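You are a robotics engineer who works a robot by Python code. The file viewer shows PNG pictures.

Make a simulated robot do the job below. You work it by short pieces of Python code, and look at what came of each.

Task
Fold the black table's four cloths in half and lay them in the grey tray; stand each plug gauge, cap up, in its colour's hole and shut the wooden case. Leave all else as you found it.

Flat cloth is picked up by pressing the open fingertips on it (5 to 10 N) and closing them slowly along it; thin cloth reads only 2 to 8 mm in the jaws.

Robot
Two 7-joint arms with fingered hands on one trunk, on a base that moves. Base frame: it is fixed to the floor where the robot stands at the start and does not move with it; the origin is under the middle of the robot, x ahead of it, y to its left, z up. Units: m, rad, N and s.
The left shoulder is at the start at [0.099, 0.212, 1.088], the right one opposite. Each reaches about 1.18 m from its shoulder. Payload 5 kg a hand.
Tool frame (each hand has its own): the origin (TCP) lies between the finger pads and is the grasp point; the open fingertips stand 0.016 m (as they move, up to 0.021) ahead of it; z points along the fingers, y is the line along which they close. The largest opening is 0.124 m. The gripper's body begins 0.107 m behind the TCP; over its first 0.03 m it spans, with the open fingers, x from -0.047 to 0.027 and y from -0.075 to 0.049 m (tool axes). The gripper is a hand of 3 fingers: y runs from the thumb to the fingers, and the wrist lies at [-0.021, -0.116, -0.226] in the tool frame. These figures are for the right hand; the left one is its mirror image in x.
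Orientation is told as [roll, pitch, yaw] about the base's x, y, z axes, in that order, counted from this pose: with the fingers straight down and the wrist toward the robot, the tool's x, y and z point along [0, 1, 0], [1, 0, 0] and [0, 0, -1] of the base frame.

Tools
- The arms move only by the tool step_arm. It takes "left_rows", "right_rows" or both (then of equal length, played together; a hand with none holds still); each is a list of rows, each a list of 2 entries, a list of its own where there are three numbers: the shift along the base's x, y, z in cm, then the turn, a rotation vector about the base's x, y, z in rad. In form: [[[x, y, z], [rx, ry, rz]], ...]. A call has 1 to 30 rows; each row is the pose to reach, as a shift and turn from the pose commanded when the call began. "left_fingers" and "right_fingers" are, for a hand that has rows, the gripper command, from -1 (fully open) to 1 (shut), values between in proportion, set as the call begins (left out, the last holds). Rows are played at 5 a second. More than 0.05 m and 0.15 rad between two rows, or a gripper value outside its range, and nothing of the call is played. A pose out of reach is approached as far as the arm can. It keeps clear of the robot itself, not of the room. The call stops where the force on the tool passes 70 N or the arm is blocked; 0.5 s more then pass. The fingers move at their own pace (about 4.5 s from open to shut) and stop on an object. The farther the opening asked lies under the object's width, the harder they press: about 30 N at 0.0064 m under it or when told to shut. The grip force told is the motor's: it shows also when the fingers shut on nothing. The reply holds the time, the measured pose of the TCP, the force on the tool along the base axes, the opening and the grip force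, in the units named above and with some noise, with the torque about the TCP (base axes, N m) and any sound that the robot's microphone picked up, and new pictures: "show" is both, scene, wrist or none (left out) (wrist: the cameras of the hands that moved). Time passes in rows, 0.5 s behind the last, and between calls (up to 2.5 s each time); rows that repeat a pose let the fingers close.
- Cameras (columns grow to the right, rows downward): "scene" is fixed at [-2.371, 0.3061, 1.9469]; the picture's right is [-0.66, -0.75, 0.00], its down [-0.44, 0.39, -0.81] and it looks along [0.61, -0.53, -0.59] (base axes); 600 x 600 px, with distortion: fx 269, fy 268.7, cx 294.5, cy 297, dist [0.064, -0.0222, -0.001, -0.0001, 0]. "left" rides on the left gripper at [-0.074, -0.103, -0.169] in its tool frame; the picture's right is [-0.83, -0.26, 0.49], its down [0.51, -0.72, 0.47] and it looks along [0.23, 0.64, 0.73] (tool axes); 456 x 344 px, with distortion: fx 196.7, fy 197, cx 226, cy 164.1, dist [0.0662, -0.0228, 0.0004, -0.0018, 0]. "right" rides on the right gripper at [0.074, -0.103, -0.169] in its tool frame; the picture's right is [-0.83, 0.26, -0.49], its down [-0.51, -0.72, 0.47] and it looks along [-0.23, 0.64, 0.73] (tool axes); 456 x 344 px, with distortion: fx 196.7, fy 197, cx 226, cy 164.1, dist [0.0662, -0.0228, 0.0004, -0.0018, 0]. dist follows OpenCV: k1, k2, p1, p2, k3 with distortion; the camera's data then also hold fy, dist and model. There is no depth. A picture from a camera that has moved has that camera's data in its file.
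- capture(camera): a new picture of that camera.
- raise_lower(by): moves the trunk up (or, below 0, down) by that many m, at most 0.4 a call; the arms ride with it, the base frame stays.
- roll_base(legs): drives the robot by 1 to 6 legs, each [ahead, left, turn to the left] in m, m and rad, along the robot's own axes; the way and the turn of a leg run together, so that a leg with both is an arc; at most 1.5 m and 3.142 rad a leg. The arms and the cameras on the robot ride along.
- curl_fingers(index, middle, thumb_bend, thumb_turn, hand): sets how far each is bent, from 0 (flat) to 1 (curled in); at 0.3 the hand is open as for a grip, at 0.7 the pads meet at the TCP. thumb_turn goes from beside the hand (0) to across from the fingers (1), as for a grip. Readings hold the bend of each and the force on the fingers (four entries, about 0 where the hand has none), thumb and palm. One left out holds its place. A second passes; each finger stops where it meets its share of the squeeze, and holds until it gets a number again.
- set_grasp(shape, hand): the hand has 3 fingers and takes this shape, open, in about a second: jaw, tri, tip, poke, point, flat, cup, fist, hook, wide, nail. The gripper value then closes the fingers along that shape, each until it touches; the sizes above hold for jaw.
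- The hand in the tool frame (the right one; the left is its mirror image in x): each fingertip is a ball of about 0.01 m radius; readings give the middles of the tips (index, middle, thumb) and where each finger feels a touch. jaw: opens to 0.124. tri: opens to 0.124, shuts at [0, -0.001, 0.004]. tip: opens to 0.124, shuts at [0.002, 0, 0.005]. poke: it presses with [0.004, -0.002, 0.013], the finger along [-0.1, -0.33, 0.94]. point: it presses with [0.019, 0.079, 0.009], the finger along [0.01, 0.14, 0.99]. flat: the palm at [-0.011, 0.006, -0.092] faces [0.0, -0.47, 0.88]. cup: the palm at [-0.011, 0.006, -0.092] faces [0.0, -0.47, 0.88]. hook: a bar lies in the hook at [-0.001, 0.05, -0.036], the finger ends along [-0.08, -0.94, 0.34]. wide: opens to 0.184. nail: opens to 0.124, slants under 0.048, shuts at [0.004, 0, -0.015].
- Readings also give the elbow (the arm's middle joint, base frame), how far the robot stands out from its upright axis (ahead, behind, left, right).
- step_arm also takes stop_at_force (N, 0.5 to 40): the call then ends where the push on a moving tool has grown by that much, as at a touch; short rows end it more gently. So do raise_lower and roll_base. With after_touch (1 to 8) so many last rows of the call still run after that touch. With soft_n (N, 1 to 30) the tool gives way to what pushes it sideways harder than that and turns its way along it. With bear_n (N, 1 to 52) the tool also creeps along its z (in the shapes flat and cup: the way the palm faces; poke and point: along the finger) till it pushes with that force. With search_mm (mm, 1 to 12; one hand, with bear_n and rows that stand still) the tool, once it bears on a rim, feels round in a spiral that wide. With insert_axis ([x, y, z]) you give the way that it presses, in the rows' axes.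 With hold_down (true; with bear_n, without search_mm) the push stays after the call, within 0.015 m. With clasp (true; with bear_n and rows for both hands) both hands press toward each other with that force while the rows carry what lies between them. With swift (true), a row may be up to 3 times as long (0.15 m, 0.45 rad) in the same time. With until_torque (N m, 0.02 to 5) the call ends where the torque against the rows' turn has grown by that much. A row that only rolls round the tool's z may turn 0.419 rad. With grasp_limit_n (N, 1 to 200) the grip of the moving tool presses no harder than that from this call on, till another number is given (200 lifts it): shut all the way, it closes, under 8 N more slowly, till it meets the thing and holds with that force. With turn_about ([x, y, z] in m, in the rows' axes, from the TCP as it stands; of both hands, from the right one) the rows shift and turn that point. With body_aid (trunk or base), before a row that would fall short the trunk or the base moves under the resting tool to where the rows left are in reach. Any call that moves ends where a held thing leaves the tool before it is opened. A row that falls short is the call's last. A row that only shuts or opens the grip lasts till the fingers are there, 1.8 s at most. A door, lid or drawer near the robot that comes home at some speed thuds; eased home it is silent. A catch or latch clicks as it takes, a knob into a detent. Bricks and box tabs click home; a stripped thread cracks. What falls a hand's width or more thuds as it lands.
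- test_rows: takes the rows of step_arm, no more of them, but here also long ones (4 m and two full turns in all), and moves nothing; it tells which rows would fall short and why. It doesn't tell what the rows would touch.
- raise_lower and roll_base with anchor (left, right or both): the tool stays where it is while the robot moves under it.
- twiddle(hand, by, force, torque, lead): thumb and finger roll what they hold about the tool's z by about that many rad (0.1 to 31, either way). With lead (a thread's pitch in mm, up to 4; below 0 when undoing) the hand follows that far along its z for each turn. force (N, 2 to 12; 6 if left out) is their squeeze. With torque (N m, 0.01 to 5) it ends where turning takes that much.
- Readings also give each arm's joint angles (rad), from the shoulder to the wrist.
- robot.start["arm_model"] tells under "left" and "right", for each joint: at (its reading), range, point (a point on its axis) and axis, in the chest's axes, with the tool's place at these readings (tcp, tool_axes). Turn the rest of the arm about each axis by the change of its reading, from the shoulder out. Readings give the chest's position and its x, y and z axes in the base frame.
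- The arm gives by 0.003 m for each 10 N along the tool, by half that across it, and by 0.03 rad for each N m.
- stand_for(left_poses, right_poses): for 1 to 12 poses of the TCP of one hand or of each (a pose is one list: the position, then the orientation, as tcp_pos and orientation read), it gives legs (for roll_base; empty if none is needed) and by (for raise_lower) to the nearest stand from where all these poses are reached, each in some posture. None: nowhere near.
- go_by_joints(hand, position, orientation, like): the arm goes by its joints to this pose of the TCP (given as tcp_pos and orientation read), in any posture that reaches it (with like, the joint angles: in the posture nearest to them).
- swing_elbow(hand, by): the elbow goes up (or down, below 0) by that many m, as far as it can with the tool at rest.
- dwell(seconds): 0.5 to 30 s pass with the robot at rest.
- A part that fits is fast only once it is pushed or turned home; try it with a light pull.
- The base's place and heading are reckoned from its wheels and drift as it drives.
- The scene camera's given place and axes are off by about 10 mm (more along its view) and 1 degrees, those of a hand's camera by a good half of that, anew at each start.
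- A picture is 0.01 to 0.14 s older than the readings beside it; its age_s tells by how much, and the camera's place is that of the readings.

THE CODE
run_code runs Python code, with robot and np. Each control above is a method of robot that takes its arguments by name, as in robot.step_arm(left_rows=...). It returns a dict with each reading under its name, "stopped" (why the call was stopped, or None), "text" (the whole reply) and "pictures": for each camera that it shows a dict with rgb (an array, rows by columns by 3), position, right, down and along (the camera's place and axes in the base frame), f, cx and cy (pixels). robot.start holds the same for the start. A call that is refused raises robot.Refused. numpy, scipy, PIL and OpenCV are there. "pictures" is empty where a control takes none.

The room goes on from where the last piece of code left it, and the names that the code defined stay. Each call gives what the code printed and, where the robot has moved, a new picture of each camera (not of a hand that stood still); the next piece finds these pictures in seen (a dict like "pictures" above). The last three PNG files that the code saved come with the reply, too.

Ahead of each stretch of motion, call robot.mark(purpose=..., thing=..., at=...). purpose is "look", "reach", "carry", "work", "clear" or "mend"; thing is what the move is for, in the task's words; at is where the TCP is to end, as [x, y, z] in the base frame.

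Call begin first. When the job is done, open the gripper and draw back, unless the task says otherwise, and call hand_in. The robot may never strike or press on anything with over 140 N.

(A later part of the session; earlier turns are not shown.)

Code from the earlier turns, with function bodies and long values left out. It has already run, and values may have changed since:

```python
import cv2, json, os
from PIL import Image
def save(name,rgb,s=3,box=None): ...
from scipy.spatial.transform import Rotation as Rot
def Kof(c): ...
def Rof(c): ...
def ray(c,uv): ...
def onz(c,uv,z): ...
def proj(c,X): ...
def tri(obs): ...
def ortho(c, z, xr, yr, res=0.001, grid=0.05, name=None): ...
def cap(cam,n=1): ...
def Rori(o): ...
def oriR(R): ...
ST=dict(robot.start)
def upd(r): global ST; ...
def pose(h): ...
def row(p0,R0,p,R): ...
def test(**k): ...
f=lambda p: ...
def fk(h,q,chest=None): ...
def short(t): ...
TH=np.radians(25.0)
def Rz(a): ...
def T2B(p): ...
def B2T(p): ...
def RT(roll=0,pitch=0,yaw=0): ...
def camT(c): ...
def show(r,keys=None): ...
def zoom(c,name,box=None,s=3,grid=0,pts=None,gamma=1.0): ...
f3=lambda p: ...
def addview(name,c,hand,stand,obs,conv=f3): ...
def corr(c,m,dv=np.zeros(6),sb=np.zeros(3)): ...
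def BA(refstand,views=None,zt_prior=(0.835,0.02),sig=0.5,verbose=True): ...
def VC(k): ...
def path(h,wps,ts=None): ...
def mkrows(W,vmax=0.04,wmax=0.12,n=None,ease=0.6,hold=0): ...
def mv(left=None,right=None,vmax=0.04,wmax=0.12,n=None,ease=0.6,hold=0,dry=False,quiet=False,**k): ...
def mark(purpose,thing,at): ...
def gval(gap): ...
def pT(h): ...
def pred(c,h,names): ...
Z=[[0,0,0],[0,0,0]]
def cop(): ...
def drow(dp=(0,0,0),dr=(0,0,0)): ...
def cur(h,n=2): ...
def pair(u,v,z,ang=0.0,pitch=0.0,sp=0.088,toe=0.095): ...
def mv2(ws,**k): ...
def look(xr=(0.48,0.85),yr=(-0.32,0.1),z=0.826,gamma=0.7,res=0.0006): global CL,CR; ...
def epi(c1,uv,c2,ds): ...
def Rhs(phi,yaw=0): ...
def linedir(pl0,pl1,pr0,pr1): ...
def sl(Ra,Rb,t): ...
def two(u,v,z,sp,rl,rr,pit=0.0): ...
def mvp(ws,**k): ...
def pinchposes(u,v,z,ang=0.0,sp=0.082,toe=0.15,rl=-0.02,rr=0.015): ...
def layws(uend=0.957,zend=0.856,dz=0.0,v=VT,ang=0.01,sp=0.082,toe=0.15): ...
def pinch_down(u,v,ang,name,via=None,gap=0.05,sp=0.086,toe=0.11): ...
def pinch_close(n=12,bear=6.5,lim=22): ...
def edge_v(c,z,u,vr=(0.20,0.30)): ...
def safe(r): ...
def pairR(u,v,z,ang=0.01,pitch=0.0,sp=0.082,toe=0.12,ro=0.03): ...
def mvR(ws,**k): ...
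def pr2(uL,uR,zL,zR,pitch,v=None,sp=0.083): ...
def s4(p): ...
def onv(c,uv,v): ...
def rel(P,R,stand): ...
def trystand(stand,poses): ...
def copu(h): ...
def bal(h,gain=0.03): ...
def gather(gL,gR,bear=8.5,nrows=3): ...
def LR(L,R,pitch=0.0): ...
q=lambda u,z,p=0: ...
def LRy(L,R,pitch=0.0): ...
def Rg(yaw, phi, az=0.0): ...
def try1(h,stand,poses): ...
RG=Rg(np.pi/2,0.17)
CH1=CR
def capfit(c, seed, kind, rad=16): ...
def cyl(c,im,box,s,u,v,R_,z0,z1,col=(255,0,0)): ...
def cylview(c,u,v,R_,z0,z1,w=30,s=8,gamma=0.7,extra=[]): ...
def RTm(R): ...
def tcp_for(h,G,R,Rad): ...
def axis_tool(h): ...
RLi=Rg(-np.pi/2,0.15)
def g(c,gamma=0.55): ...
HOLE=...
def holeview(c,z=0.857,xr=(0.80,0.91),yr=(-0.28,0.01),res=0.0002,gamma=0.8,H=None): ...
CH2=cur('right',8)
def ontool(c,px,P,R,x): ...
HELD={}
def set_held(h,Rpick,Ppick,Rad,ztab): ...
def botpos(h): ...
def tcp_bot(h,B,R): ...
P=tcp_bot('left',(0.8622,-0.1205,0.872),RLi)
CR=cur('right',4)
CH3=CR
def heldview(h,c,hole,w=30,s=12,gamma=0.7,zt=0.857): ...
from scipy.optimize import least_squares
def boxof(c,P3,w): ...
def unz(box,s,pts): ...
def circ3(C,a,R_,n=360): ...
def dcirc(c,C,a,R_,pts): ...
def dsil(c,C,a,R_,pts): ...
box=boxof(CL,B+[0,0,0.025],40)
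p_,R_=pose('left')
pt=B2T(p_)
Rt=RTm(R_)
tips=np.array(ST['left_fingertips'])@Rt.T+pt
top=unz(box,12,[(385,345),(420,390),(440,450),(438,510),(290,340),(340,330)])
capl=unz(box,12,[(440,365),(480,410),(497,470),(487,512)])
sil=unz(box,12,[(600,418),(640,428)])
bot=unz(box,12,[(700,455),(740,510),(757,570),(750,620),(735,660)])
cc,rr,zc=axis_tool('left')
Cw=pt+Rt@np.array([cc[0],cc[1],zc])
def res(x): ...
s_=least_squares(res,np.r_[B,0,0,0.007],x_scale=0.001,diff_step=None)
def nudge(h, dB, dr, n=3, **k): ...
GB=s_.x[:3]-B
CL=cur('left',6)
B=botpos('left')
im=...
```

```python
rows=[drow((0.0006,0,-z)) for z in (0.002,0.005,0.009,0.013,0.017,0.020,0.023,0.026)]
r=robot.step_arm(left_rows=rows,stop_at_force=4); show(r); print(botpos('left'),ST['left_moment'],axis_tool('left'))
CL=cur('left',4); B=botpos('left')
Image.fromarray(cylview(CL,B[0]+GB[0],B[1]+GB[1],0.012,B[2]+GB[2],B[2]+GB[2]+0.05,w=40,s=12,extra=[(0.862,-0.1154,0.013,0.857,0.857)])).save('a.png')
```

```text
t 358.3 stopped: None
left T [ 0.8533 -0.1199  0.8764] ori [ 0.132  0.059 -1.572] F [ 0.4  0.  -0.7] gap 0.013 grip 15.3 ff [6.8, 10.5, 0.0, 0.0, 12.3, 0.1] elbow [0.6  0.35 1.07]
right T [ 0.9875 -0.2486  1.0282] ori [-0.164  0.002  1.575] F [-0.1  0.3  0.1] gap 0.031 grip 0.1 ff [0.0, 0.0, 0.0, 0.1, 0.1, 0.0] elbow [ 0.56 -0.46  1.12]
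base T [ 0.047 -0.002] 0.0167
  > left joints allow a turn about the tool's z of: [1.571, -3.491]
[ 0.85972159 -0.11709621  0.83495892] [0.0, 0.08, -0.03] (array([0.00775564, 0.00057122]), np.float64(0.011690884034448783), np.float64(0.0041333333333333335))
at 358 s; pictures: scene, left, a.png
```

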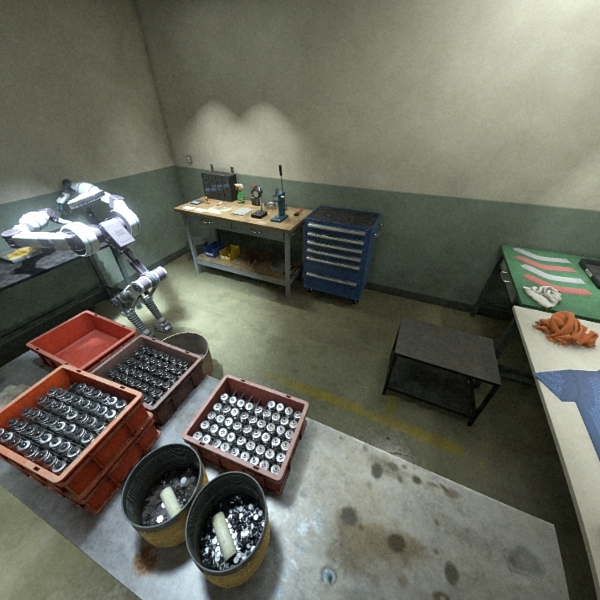

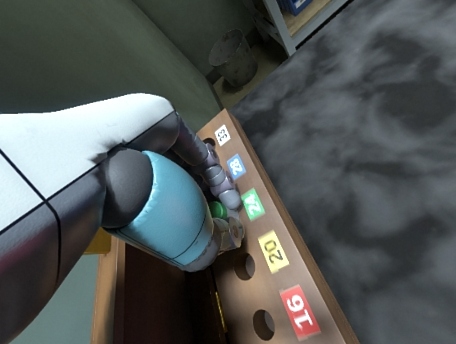

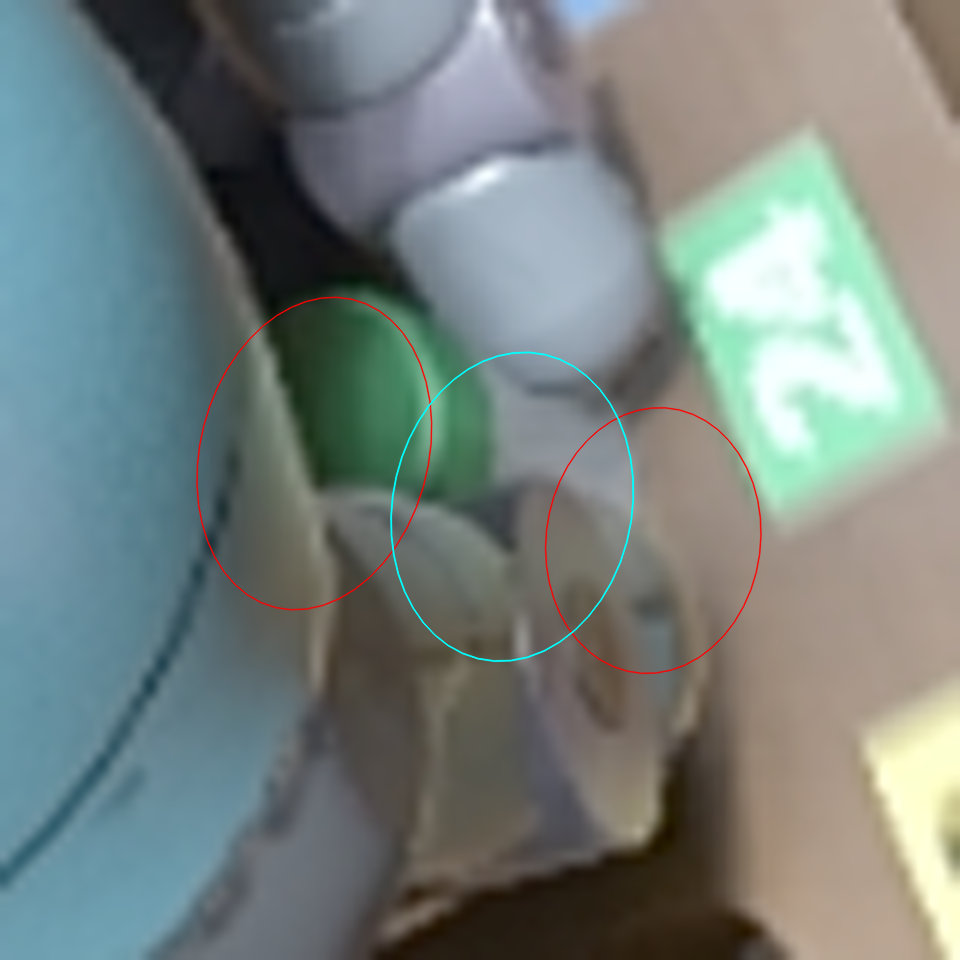

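```python
pr=[onz(c,capfit(c,f3(p),'r',10)[0],0.872) for c,p in((CH2,(551,744)),(CH3,(538,694)))]; print(pr)
mark('clear','green plug gauge',(0.74,0.16,0.97))
r=robot.step_arm(left_rows=[drow((0,0,-0.001))]*2,left_fingers=gval(0.032)); show(r)
Rl=pose('left')[1]; pl=pT('left')
Gr=np.r_[np.mean(pr,0)[:2],0.862]; Pr=tcp_for('right',Gr,RG,0.008); print(Pr)
mark('reach','red plug gauge',Pr)
mv(left=[(pl+[-0.003,0,0.05],Rl),(np.array([0.80,0.0,0.975]),Rg(-np.pi/2,0.08,0.4)),(np.array([0.74,0.16,0.96]),Rg(-0.6,0.0))],right=[(np.array([0.99,-0.249,1.005]),RG),(Pr+[-0.007,0,0.095],RG),(Pr+[-0.004,0,0.055],RG)],vmax=0.04,wmax=0.13,left_fingers=gval(0.032),right_fingers=gval(0.03))
CL=cur('left',4); CR=cur('right',6)
zoom(CL,'b.png',gamma=0.7); zoom(CR,'c.png',gamma=0.7)
Image.fromarray(cylview(CR,Gr[0],Gr[1],0.008,0.824,0.874,w=40,s=12)).save('a.png')
```

```text
[array([ 1.00772097, -0.2476221 ,  0.872     ]), array([ 1.00696181, -0.24737259,  0.872     ])]
t 359.2 stopped: None
left T [ 0.8531 -0.1198  0.8755] ori [ 0.132  0.059 -1.572] F [0.1 0.  0.3] gap 0.0173 grip 0.1 ff [0.2, 0.1, 0.0, 0.1, 0.2, 0.0] elbow [0.6  0.35 1.07]
right T [ 0.9873 -0.2487  1.0283] ori [-0.166  0.002  1.575] F [0.4 0.6 0. ] gap 0.031 grip 0.1 ff [0.1, 0.0, 0.0, 0.0, 0.1, 0.0] elbow [ 0.56 -0.46  1.12]
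base T [ 0.047 -0.002] 0.0167
  > left joints allow a turn about the tool's z of: [1.571, -3.491]
[ 1.00370791 -0.24978914  0.86543479]
t 362.9 stopped: None
left T [0.7393 0.1603 0.9597] ori [ 0.001  0.005 -0.6  ] F [0.2 0.4 0.5] gap 0.0339 grip 0.0 ff [0.1, 0.0, 0.0, 0.1, 0.1, 0.1] elbow [0.41 0.61 1.12]
right T [ 1.0004 -0.2498  0.9197] ori [-0.173 -0.002  1.566] F [ 0.1  0.4 -0.1] gap 0.0282 grip 0.0 ff [0.0, 0.1, 0.0, 0.0, 0.1, 0.1] elbow [ 0.56 -0.46  1.07]
base T [ 0.047 -0.002] 0.0167
  > left joints allow a turn about the tool's z of: [3.316, -2.793]
  > right joints allow a turn about the tool's z of: [4.363, -0.873]
at 363 s; pictures: scene, right, left, b.png, c.png, a.png
```

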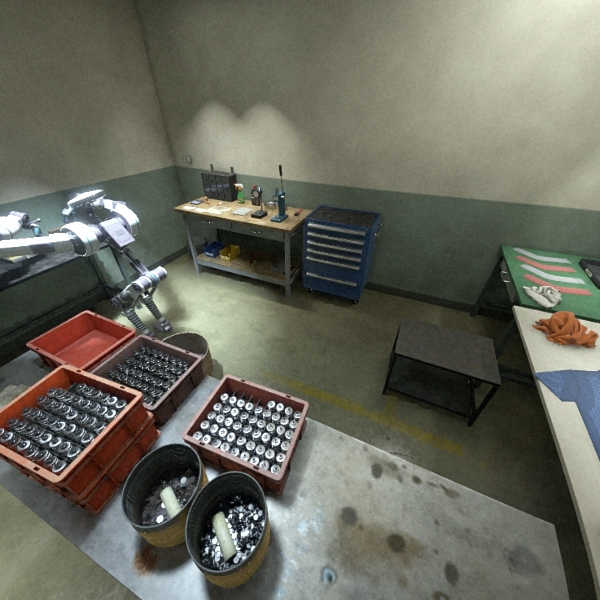

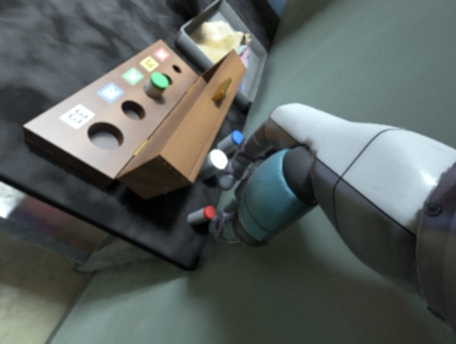

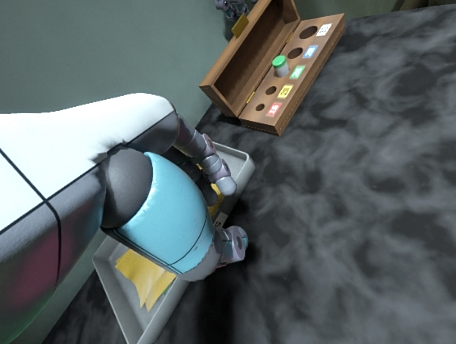

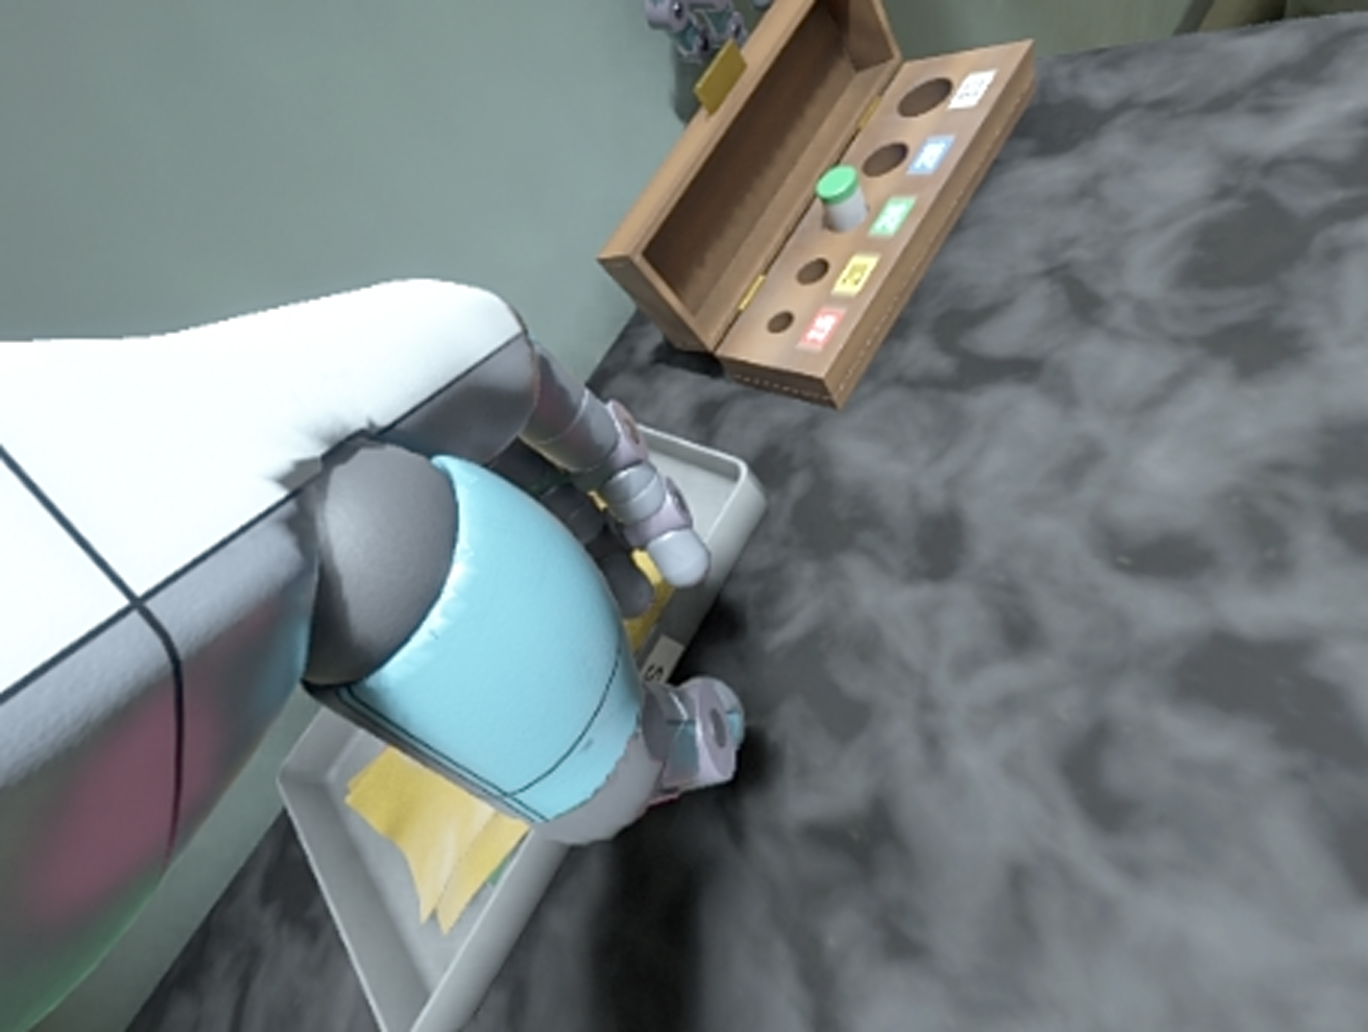

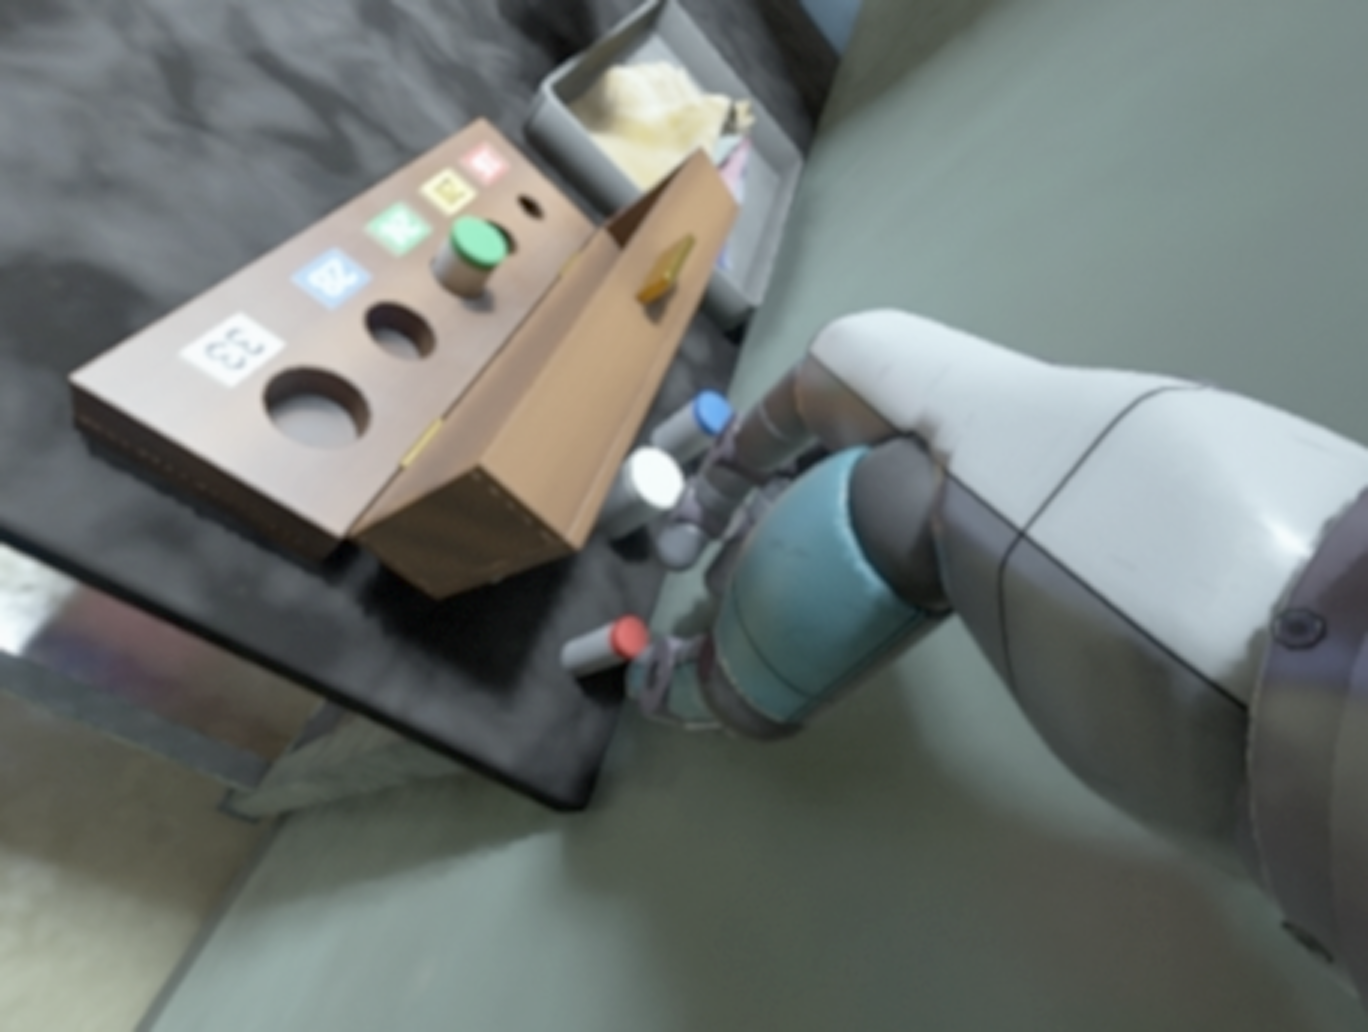

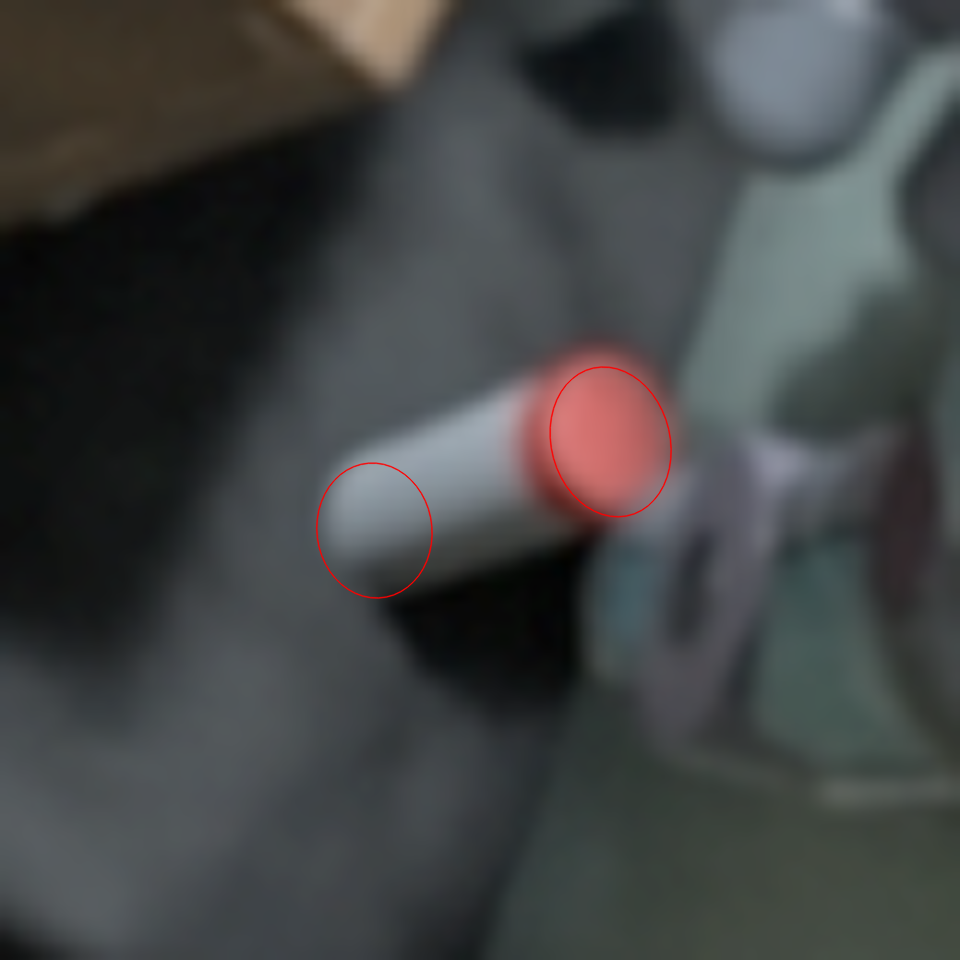

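```python
def tipsT(h):
    p,R=pose(h); return np.array(ST[h+'_fingertips'])@RTm(R).T+B2T(p)
def tipview(h,c,w=45,s=10):
    T=tipsT(h); box=boxof(c,T.mean(0),w); im=np.ascontiguousarray(zoom(c,None,box=box,s=s,gamma=0.6))
    for t in T:
        p=(proj(c,t[None])[0]-box[:2]+.5)*s-.5; d=np.linalg.norm(t-c['position']); cv2.circle(im,(int(p[0]),int(p[1])),int(0.01/d*197*s),(255,0,0),1,cv2.LINE_AA)
    return im
Image.fromarray(np.hstack([tipview('right',CR),tipview('left',CL)])).save('a.png')
obs=[(c,capfit(c,f3(p),'r',10)[0]) for c,p in((CH2,(551,744)),(CH3,(538,694)),(CR,(628,637)))]; print(tri(obs),[onz(c,p,0.872).round(4) for c,p in obs])
obs=[(c,capfit(c,f3(p),'b',12)[0]) for c,p in((CH1,(578,938)),(CH3,(630,497)),(CR,(710,413)))]; print(tri(obs),[onz(c,p,0.872).round(4) for c,p in obs])
obs=[(c,f3(p)) for c,p in((CH2,(584,603)),(CH3,(572,559)),(CR,(656,478)))]; print(tri(obs),[onz(c,p,0.872).round(4) for c,p in obs])
CH4=CR; CH4L=CL
print('green top',tri([(CL,capfit(CL,f3((838,184)),'g',8)[0]),(CR,capfit(CR,f3((478,243)),'g',12)[0])]), onv(CR,f3((480,241)),-0.1265))
Image.fromarray(holeview(CR)).save('b.png')
```

```text
(array([ 1.00615813, -0.24792093,  0.87369935]), [0.0007962546889652456, 0.00015999395339062446, 0.0009553379837579967]) [array([ 1.0077, -0.2476,  0.872 ]), array([ 1.007 , -0.2474,  0.872 ]), array([ 1.0061, -0.2468,  0.872 ])]
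(array([ 1.00886125, -0.09074387,  0.87369705]), [0.0013952037166792511, 0.0005991212942462333, 0.001903265213701888]) [array([ 1.0115, -0.0905,  0.872 ]), array([ 1.0101, -0.0895,  0.872 ]), array([ 1.0076, -0.0894,  0.872 ])]
(array([ 0.98897428, -0.16601316,  0.87581455]), [0.0003409444253037981, 0.00029871423924248384, 0.0005363448623014163]) [array([ 0.9907, -0.1641,  0.872 ]), array([ 0.9905, -0.1635,  0.872 ]), array([ 0.9901, -0.1625,  0.872 ])]
green top (array([ 0.85914705, -0.12110099,  0.88158052]), [0.002403145089247481, 0.0024031450892475223]) [ 0.85844819 -0.1265      0.88489153]
at 363 s; pictures: a.png, b.png
```

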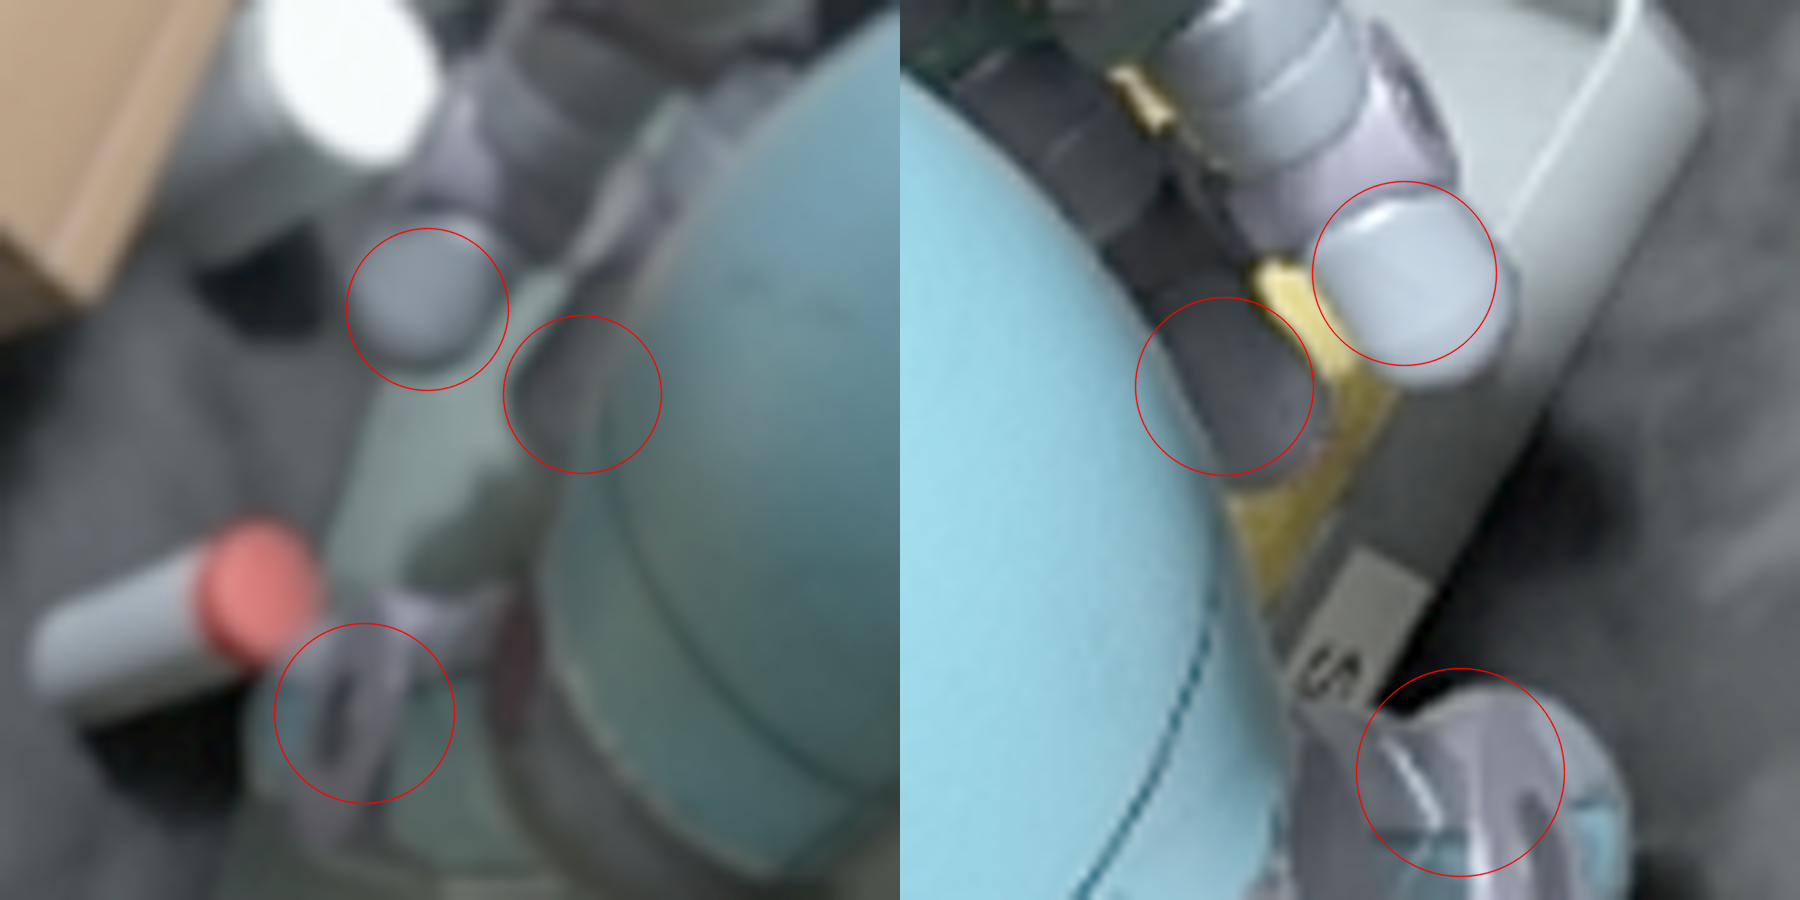

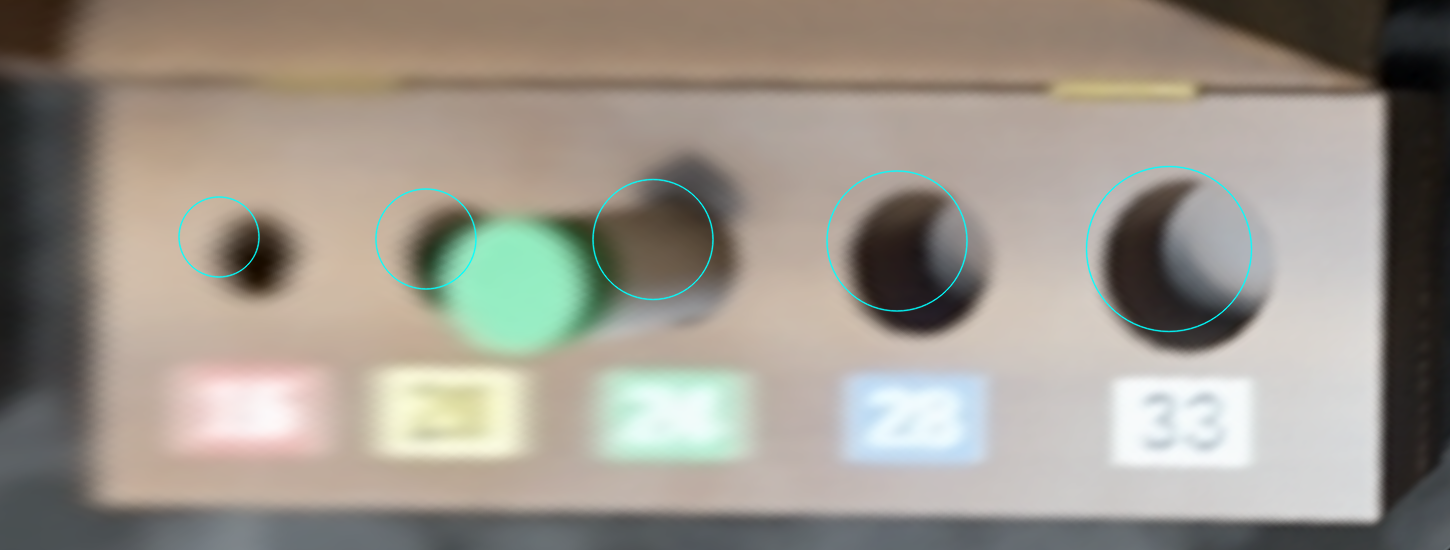

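```python
Pr=tcp_for('right',(1.0063,-0.2483,0.861),RG,0.008); print(Pr)
mark('reach','red plug gauge',Pr)
r=mv(right=[(Pr+[-0.0005,0,0.025],RG),(Pr,RG)],vmax=0.02,right_fingers=gval(0.028))
CR=cur('right',3); Image.fromarray(tipview('right',CR)).save('a.png')
if abs(np.array(ST['right_ft_force'])).max()<2:
    r=robot.step_arm(right_rows=[Z],right_fingers=1,grasp_limit_n=12); show(r); print(ST['right_fingertips'],ST['right_touch'])
    CR=cur('right',3); Image.fromarray(tipview('right',CR)).save('b.png')
```

```text
[ 1.00266652 -0.2505918   0.86443479]
t 364.0 stopped: None
left T [0.7392 0.1598 0.9602] ori [ 0.001  0.005 -0.6  ] F [0.3 0.6 0.5] gap 0.0339 grip 0.1 ff [0.0, 0.0, 0.0, 0.0, 0.0, 0.0] elbow [0.41 0.61 1.13]
right T [ 1.0029 -0.2506  0.8647] ori [-0.171  0.     1.576] F [0.3 0.5 0.2] gap 0.0266 grip 0.0 ff [0.0, 0.0, 0.0, 0.0, 0.0, 0.1] elbow [ 0.56 -0.46  1.05]
base T [ 0.047 -0.002] 0.0167
  > right joints allow a turn about the tool's z of: [4.538, -0.873]
t 365.7 stopped: None
left T [0.7393 0.1601 0.9599] ori [ 0.002  0.007 -0.6  ] F [0.2 0.5 0.1] gap 0.0339 grip 0.2 ff [0.0, 0.1, 0.0, 0.0, 0.0, 0.1] elbow [0.41 0.61 1.13]
right T [ 1.0029 -0.2505  0.8646] ori [-0.171  0.     1.575] F [0.3 0.5 0.1] gap 0.0024 grip 8.7 ff [6.5, 7.7, 0.0, 0.0, 7.8, 0.0] elbow [ 0.56 -0.46  1.05]
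base T [ 0.047 -0.002] 0.0167
  > right joints allow a turn about the tool's z of: [4.538, -0.873]
[[0.0078, 0.0091, 0.005], [-0.0161, 0.0148, 0.0065], [-0.0006, -0.0134, 0.0038]] [[0.0012, 0.0058, 0.0056], [-0.011, 0.0079, 0.0047], [-0.0028, -0.0048, 0.0042]]
at 366 s; pictures: scene, right, a.png, b.png
```

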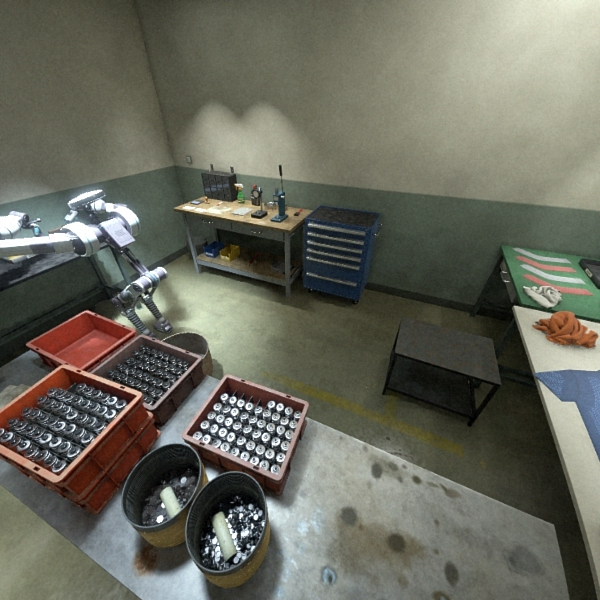

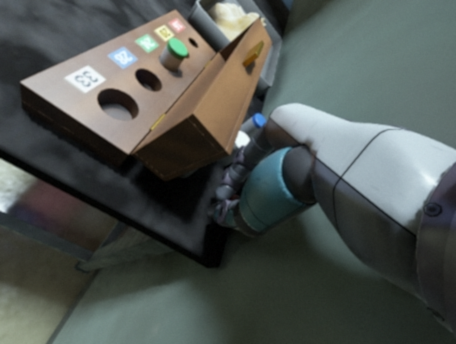

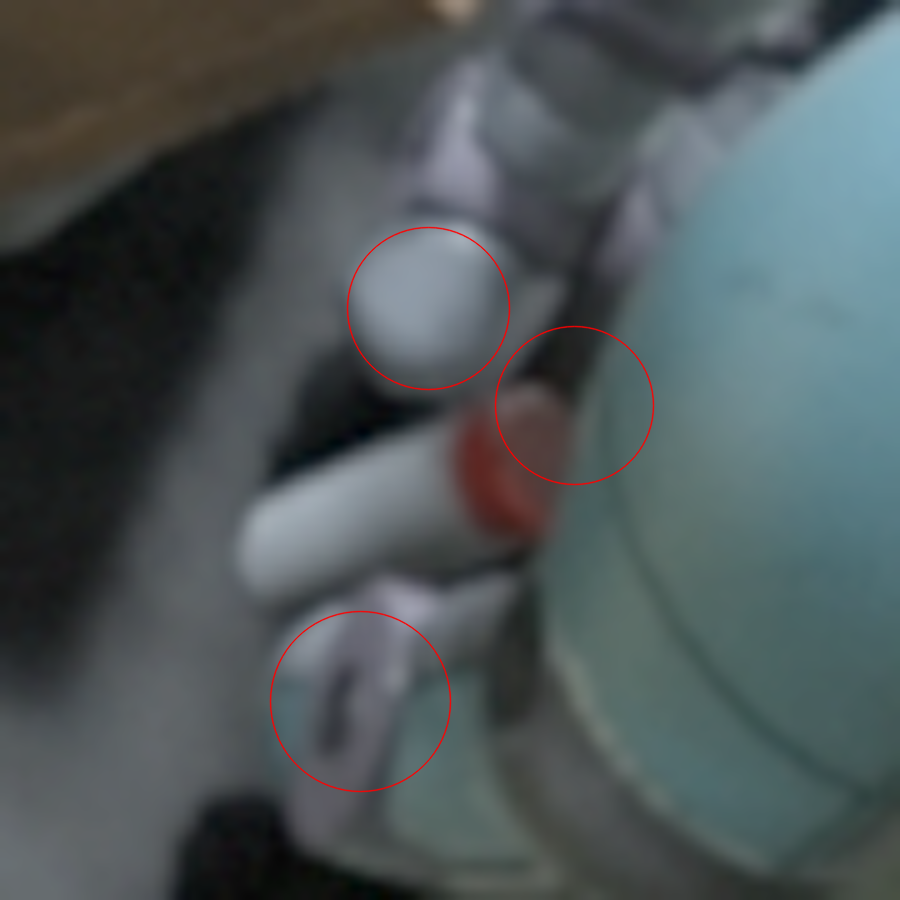

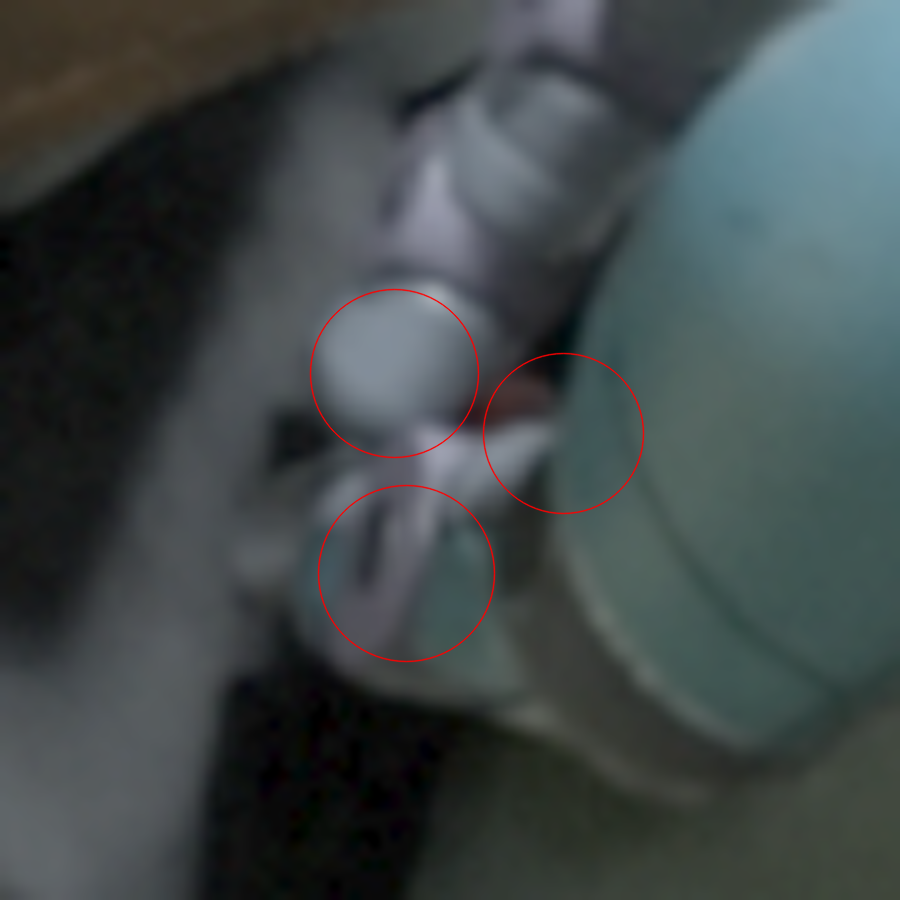

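```python
set_held('right',pose('right')[1],pT('right'),0.008,0.824)
HR={'red':(0.859,-0.0414),'blue':(0.8576,-0.1745),'white':(0.857,-0.228)}
def carry_to(name,Rr,hz=0.868):
    p0=pT('right'); P=tcp_bot('right',(HR[name][0],HR[name][1]-0.001,hz),Rr); R0=pose('right')[1]
    mark('carry',name+' plug gauge',P-np.array([0,0,hz-0.838]))
    vm=lambda f:p0[1]+(P[1]-p0[1])*f
    ws=[(p0+[-0.001,0,0.04],R0),(np.array([p0[0]-0.008,vm(0.04),0.975]),R0),(np.array([0.955,vm(0.35),1.022]),Rr),(np.array([0.895,vm(0.75),1.018]),Rr),(np.array([P[0]+0.003,vm(0.98),0.965]),Rr),(P,Rr)]
    return mv(right=ws,vmax=0.035)
carry_to('red',RG)
CL=cur('left',6); CR=cur('right',8); B=botpos('right'); print(B,axis_tool('right'))
def two(hole,Rad,dR=np.zeros(3),dL=np.zeros(3)):
    B=botpos('right'); a=B+dR; b=B+dL
    i1=cylview(CR,a[0],a[1],Rad,a[2],a[2]+0.05,w=36,s=12,extra=[(hole[0],hole[1],Rad+0.001,0.857,0.857)]); i2=cylview(CL,b[0],b[1],Rad,b[2],b[2]+0.05,w=24,s=18,extra=[(hole[0],hole[1],Rad+0.001,0.857,0.857)])
    Image.fromarray(np.hstack([i1,i2])).save('a.png'); return boxof(CR,a+[0,0,0.025],36),boxof(CL,b+[0,0,0.025],24)
bx=two(HR['red'],0.008); Image.fromarray(np.vstack([holeview(CR),holeview(CL)])).save('b.png')
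```

```text
{'c': array([-0.00567629,  0.00234011,  0.00483333]), 'up': array([-0.17016785,  0.        , -0.98541509]), 'bot': array([0.00058641, 0.00234011, 0.04109965]), 'R': 0.008} 0.00769767721430518
t 369.7 stopped: None
left T [0.7397 0.16   0.96  ] ori [ 0.002  0.007 -0.6  ] F [0.3 0.2 0.1] gap 0.0339 grip 0.0 ff [0.0, 0.0, 0.1, 0.0, 0.1, 0.0] elbow [0.41 0.61 1.13]
right T [ 0.8522 -0.0446  0.9084] ori [-0.166  0.     1.573] F [ 0.4  0.5 -0.5] gap 0.0026 grip 12.4 ff [7.5, 10.5, 0.0, 0.0, 10.6, 0.0] elbow [ 0.54 -0.49  1.06]
base T [ 0.047 -0.002] 0.0167
  > right joints allow a turn about the tool's z of: [3.316, -2.443]
[ 0.85839029 -0.04227724  0.86776843] (array([-0.00567483,  0.00323837]), np.float64(0.008406894503475686), np.float64(0.004866666666666666))
at 370 s; pictures: scene, right, a.png, b.png
```

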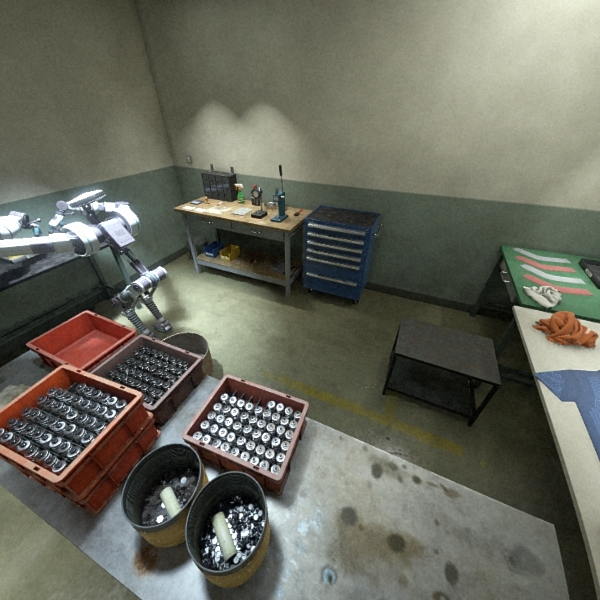

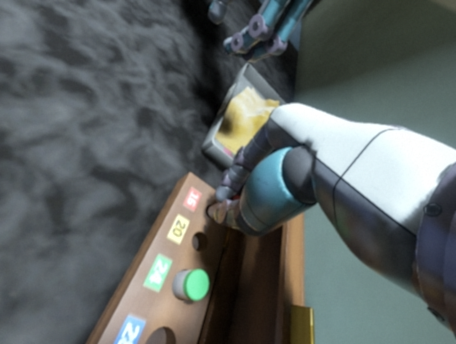

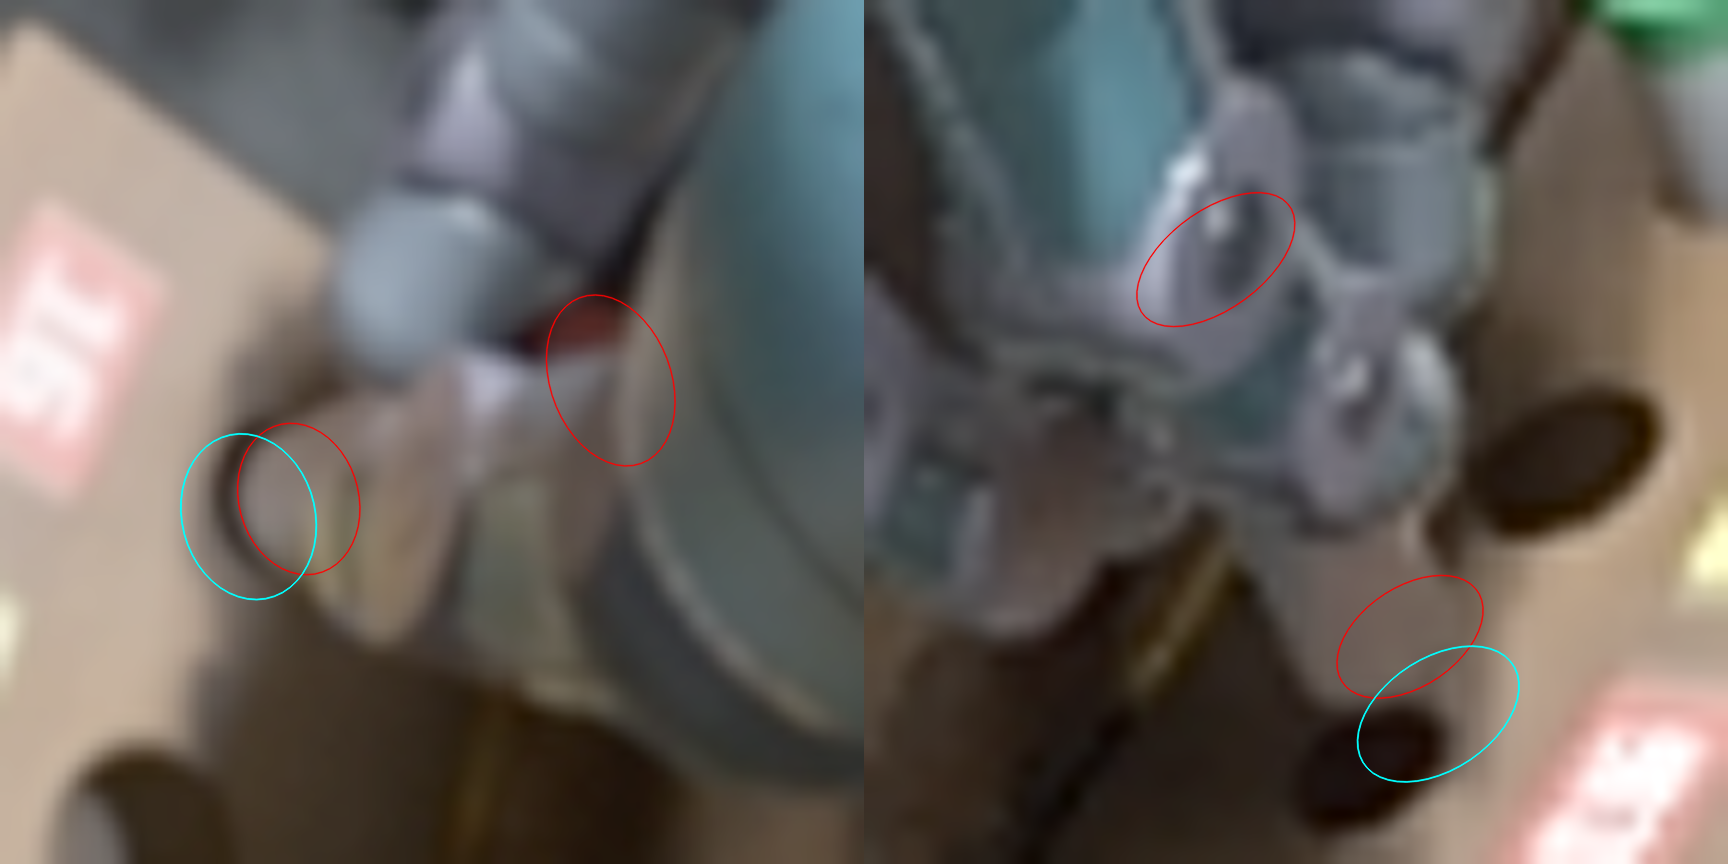

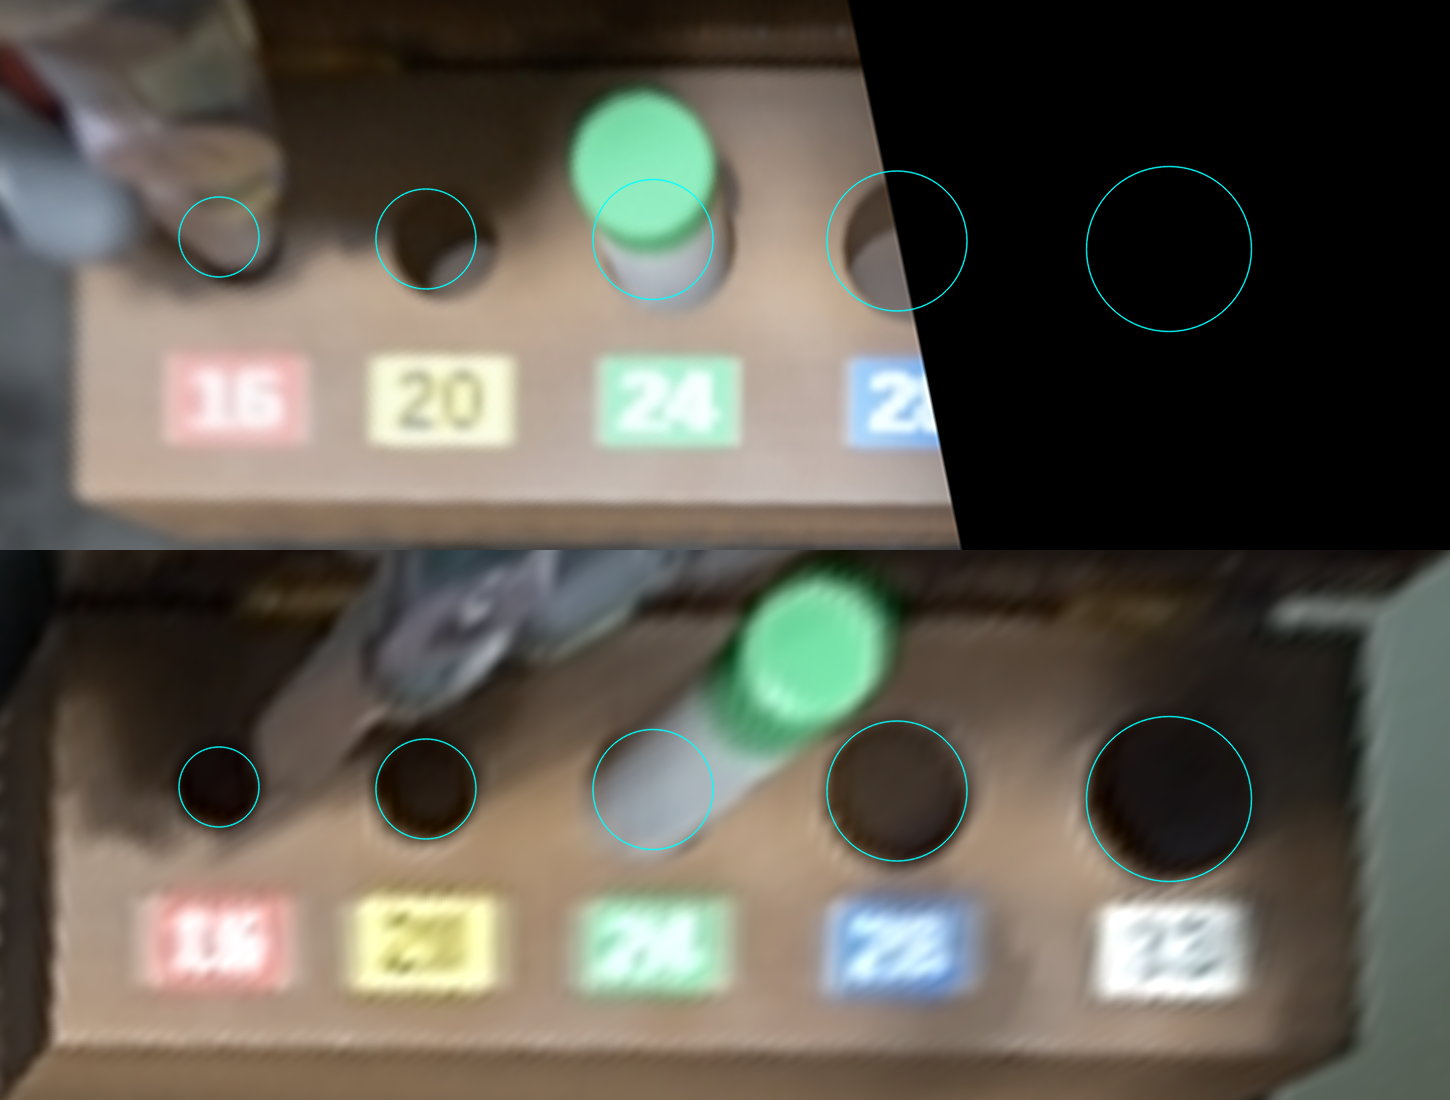

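```python
r=nudge('right',(0.0038,0.0046,-0.008),(0,0,0))
CL=cur('left',6); CR=cur('right',8); print(botpos('right'))
HR['red']=(0.8626,-0.0372)
B=botpos('right')
i1=cylview(CR,B[0]+0.0003,B[1]+0.0007,0.008,B[2],B[2]+0.05,w=24,s=18,extra=[(0.8626,-0.0372,0.009,0.857,0.857)]); i2=cylview(CL,B[0]+0.0005,B[1]+0.0035,0.008,B[2],B[2]+0.05,w=24,s=18,gamma=0.55,extra=[(0.8627,-0.0337,0.009,0.857,0.857)])
Image.fromarray(np.hstack([i1,i2])).save('a.png')
```

```text
t 370.7 stopped: None
left T [0.7397 0.1599 0.9601] ori [ 0.002  0.007 -0.6  ] F [0.4 0.1 0.3] gap 0.0339 grip 0.1 ff [0.0, 0.0, 0.1, 0.1, 0.0, 0.0] elbow [0.41 0.61 1.13]
right T [ 0.8561 -0.0407  0.9005] ori [-0.167  0.     1.573] F [ 0.5  0.6 -0.4] gap 0.0019 grip 11.3 ff [6.6, 10.4, 0.0, 0.0, 10.9, 0.0] elbow [ 0.55 -0.48  1.06]
base T [ 0.047 -0.002] 0.0167
  > right joints allow a turn about the tool's z of: [3.316, -2.443]
[ 0.86235052 -0.03836733  0.85987466]
at 371 s; pictures: scene, right, a.png
```

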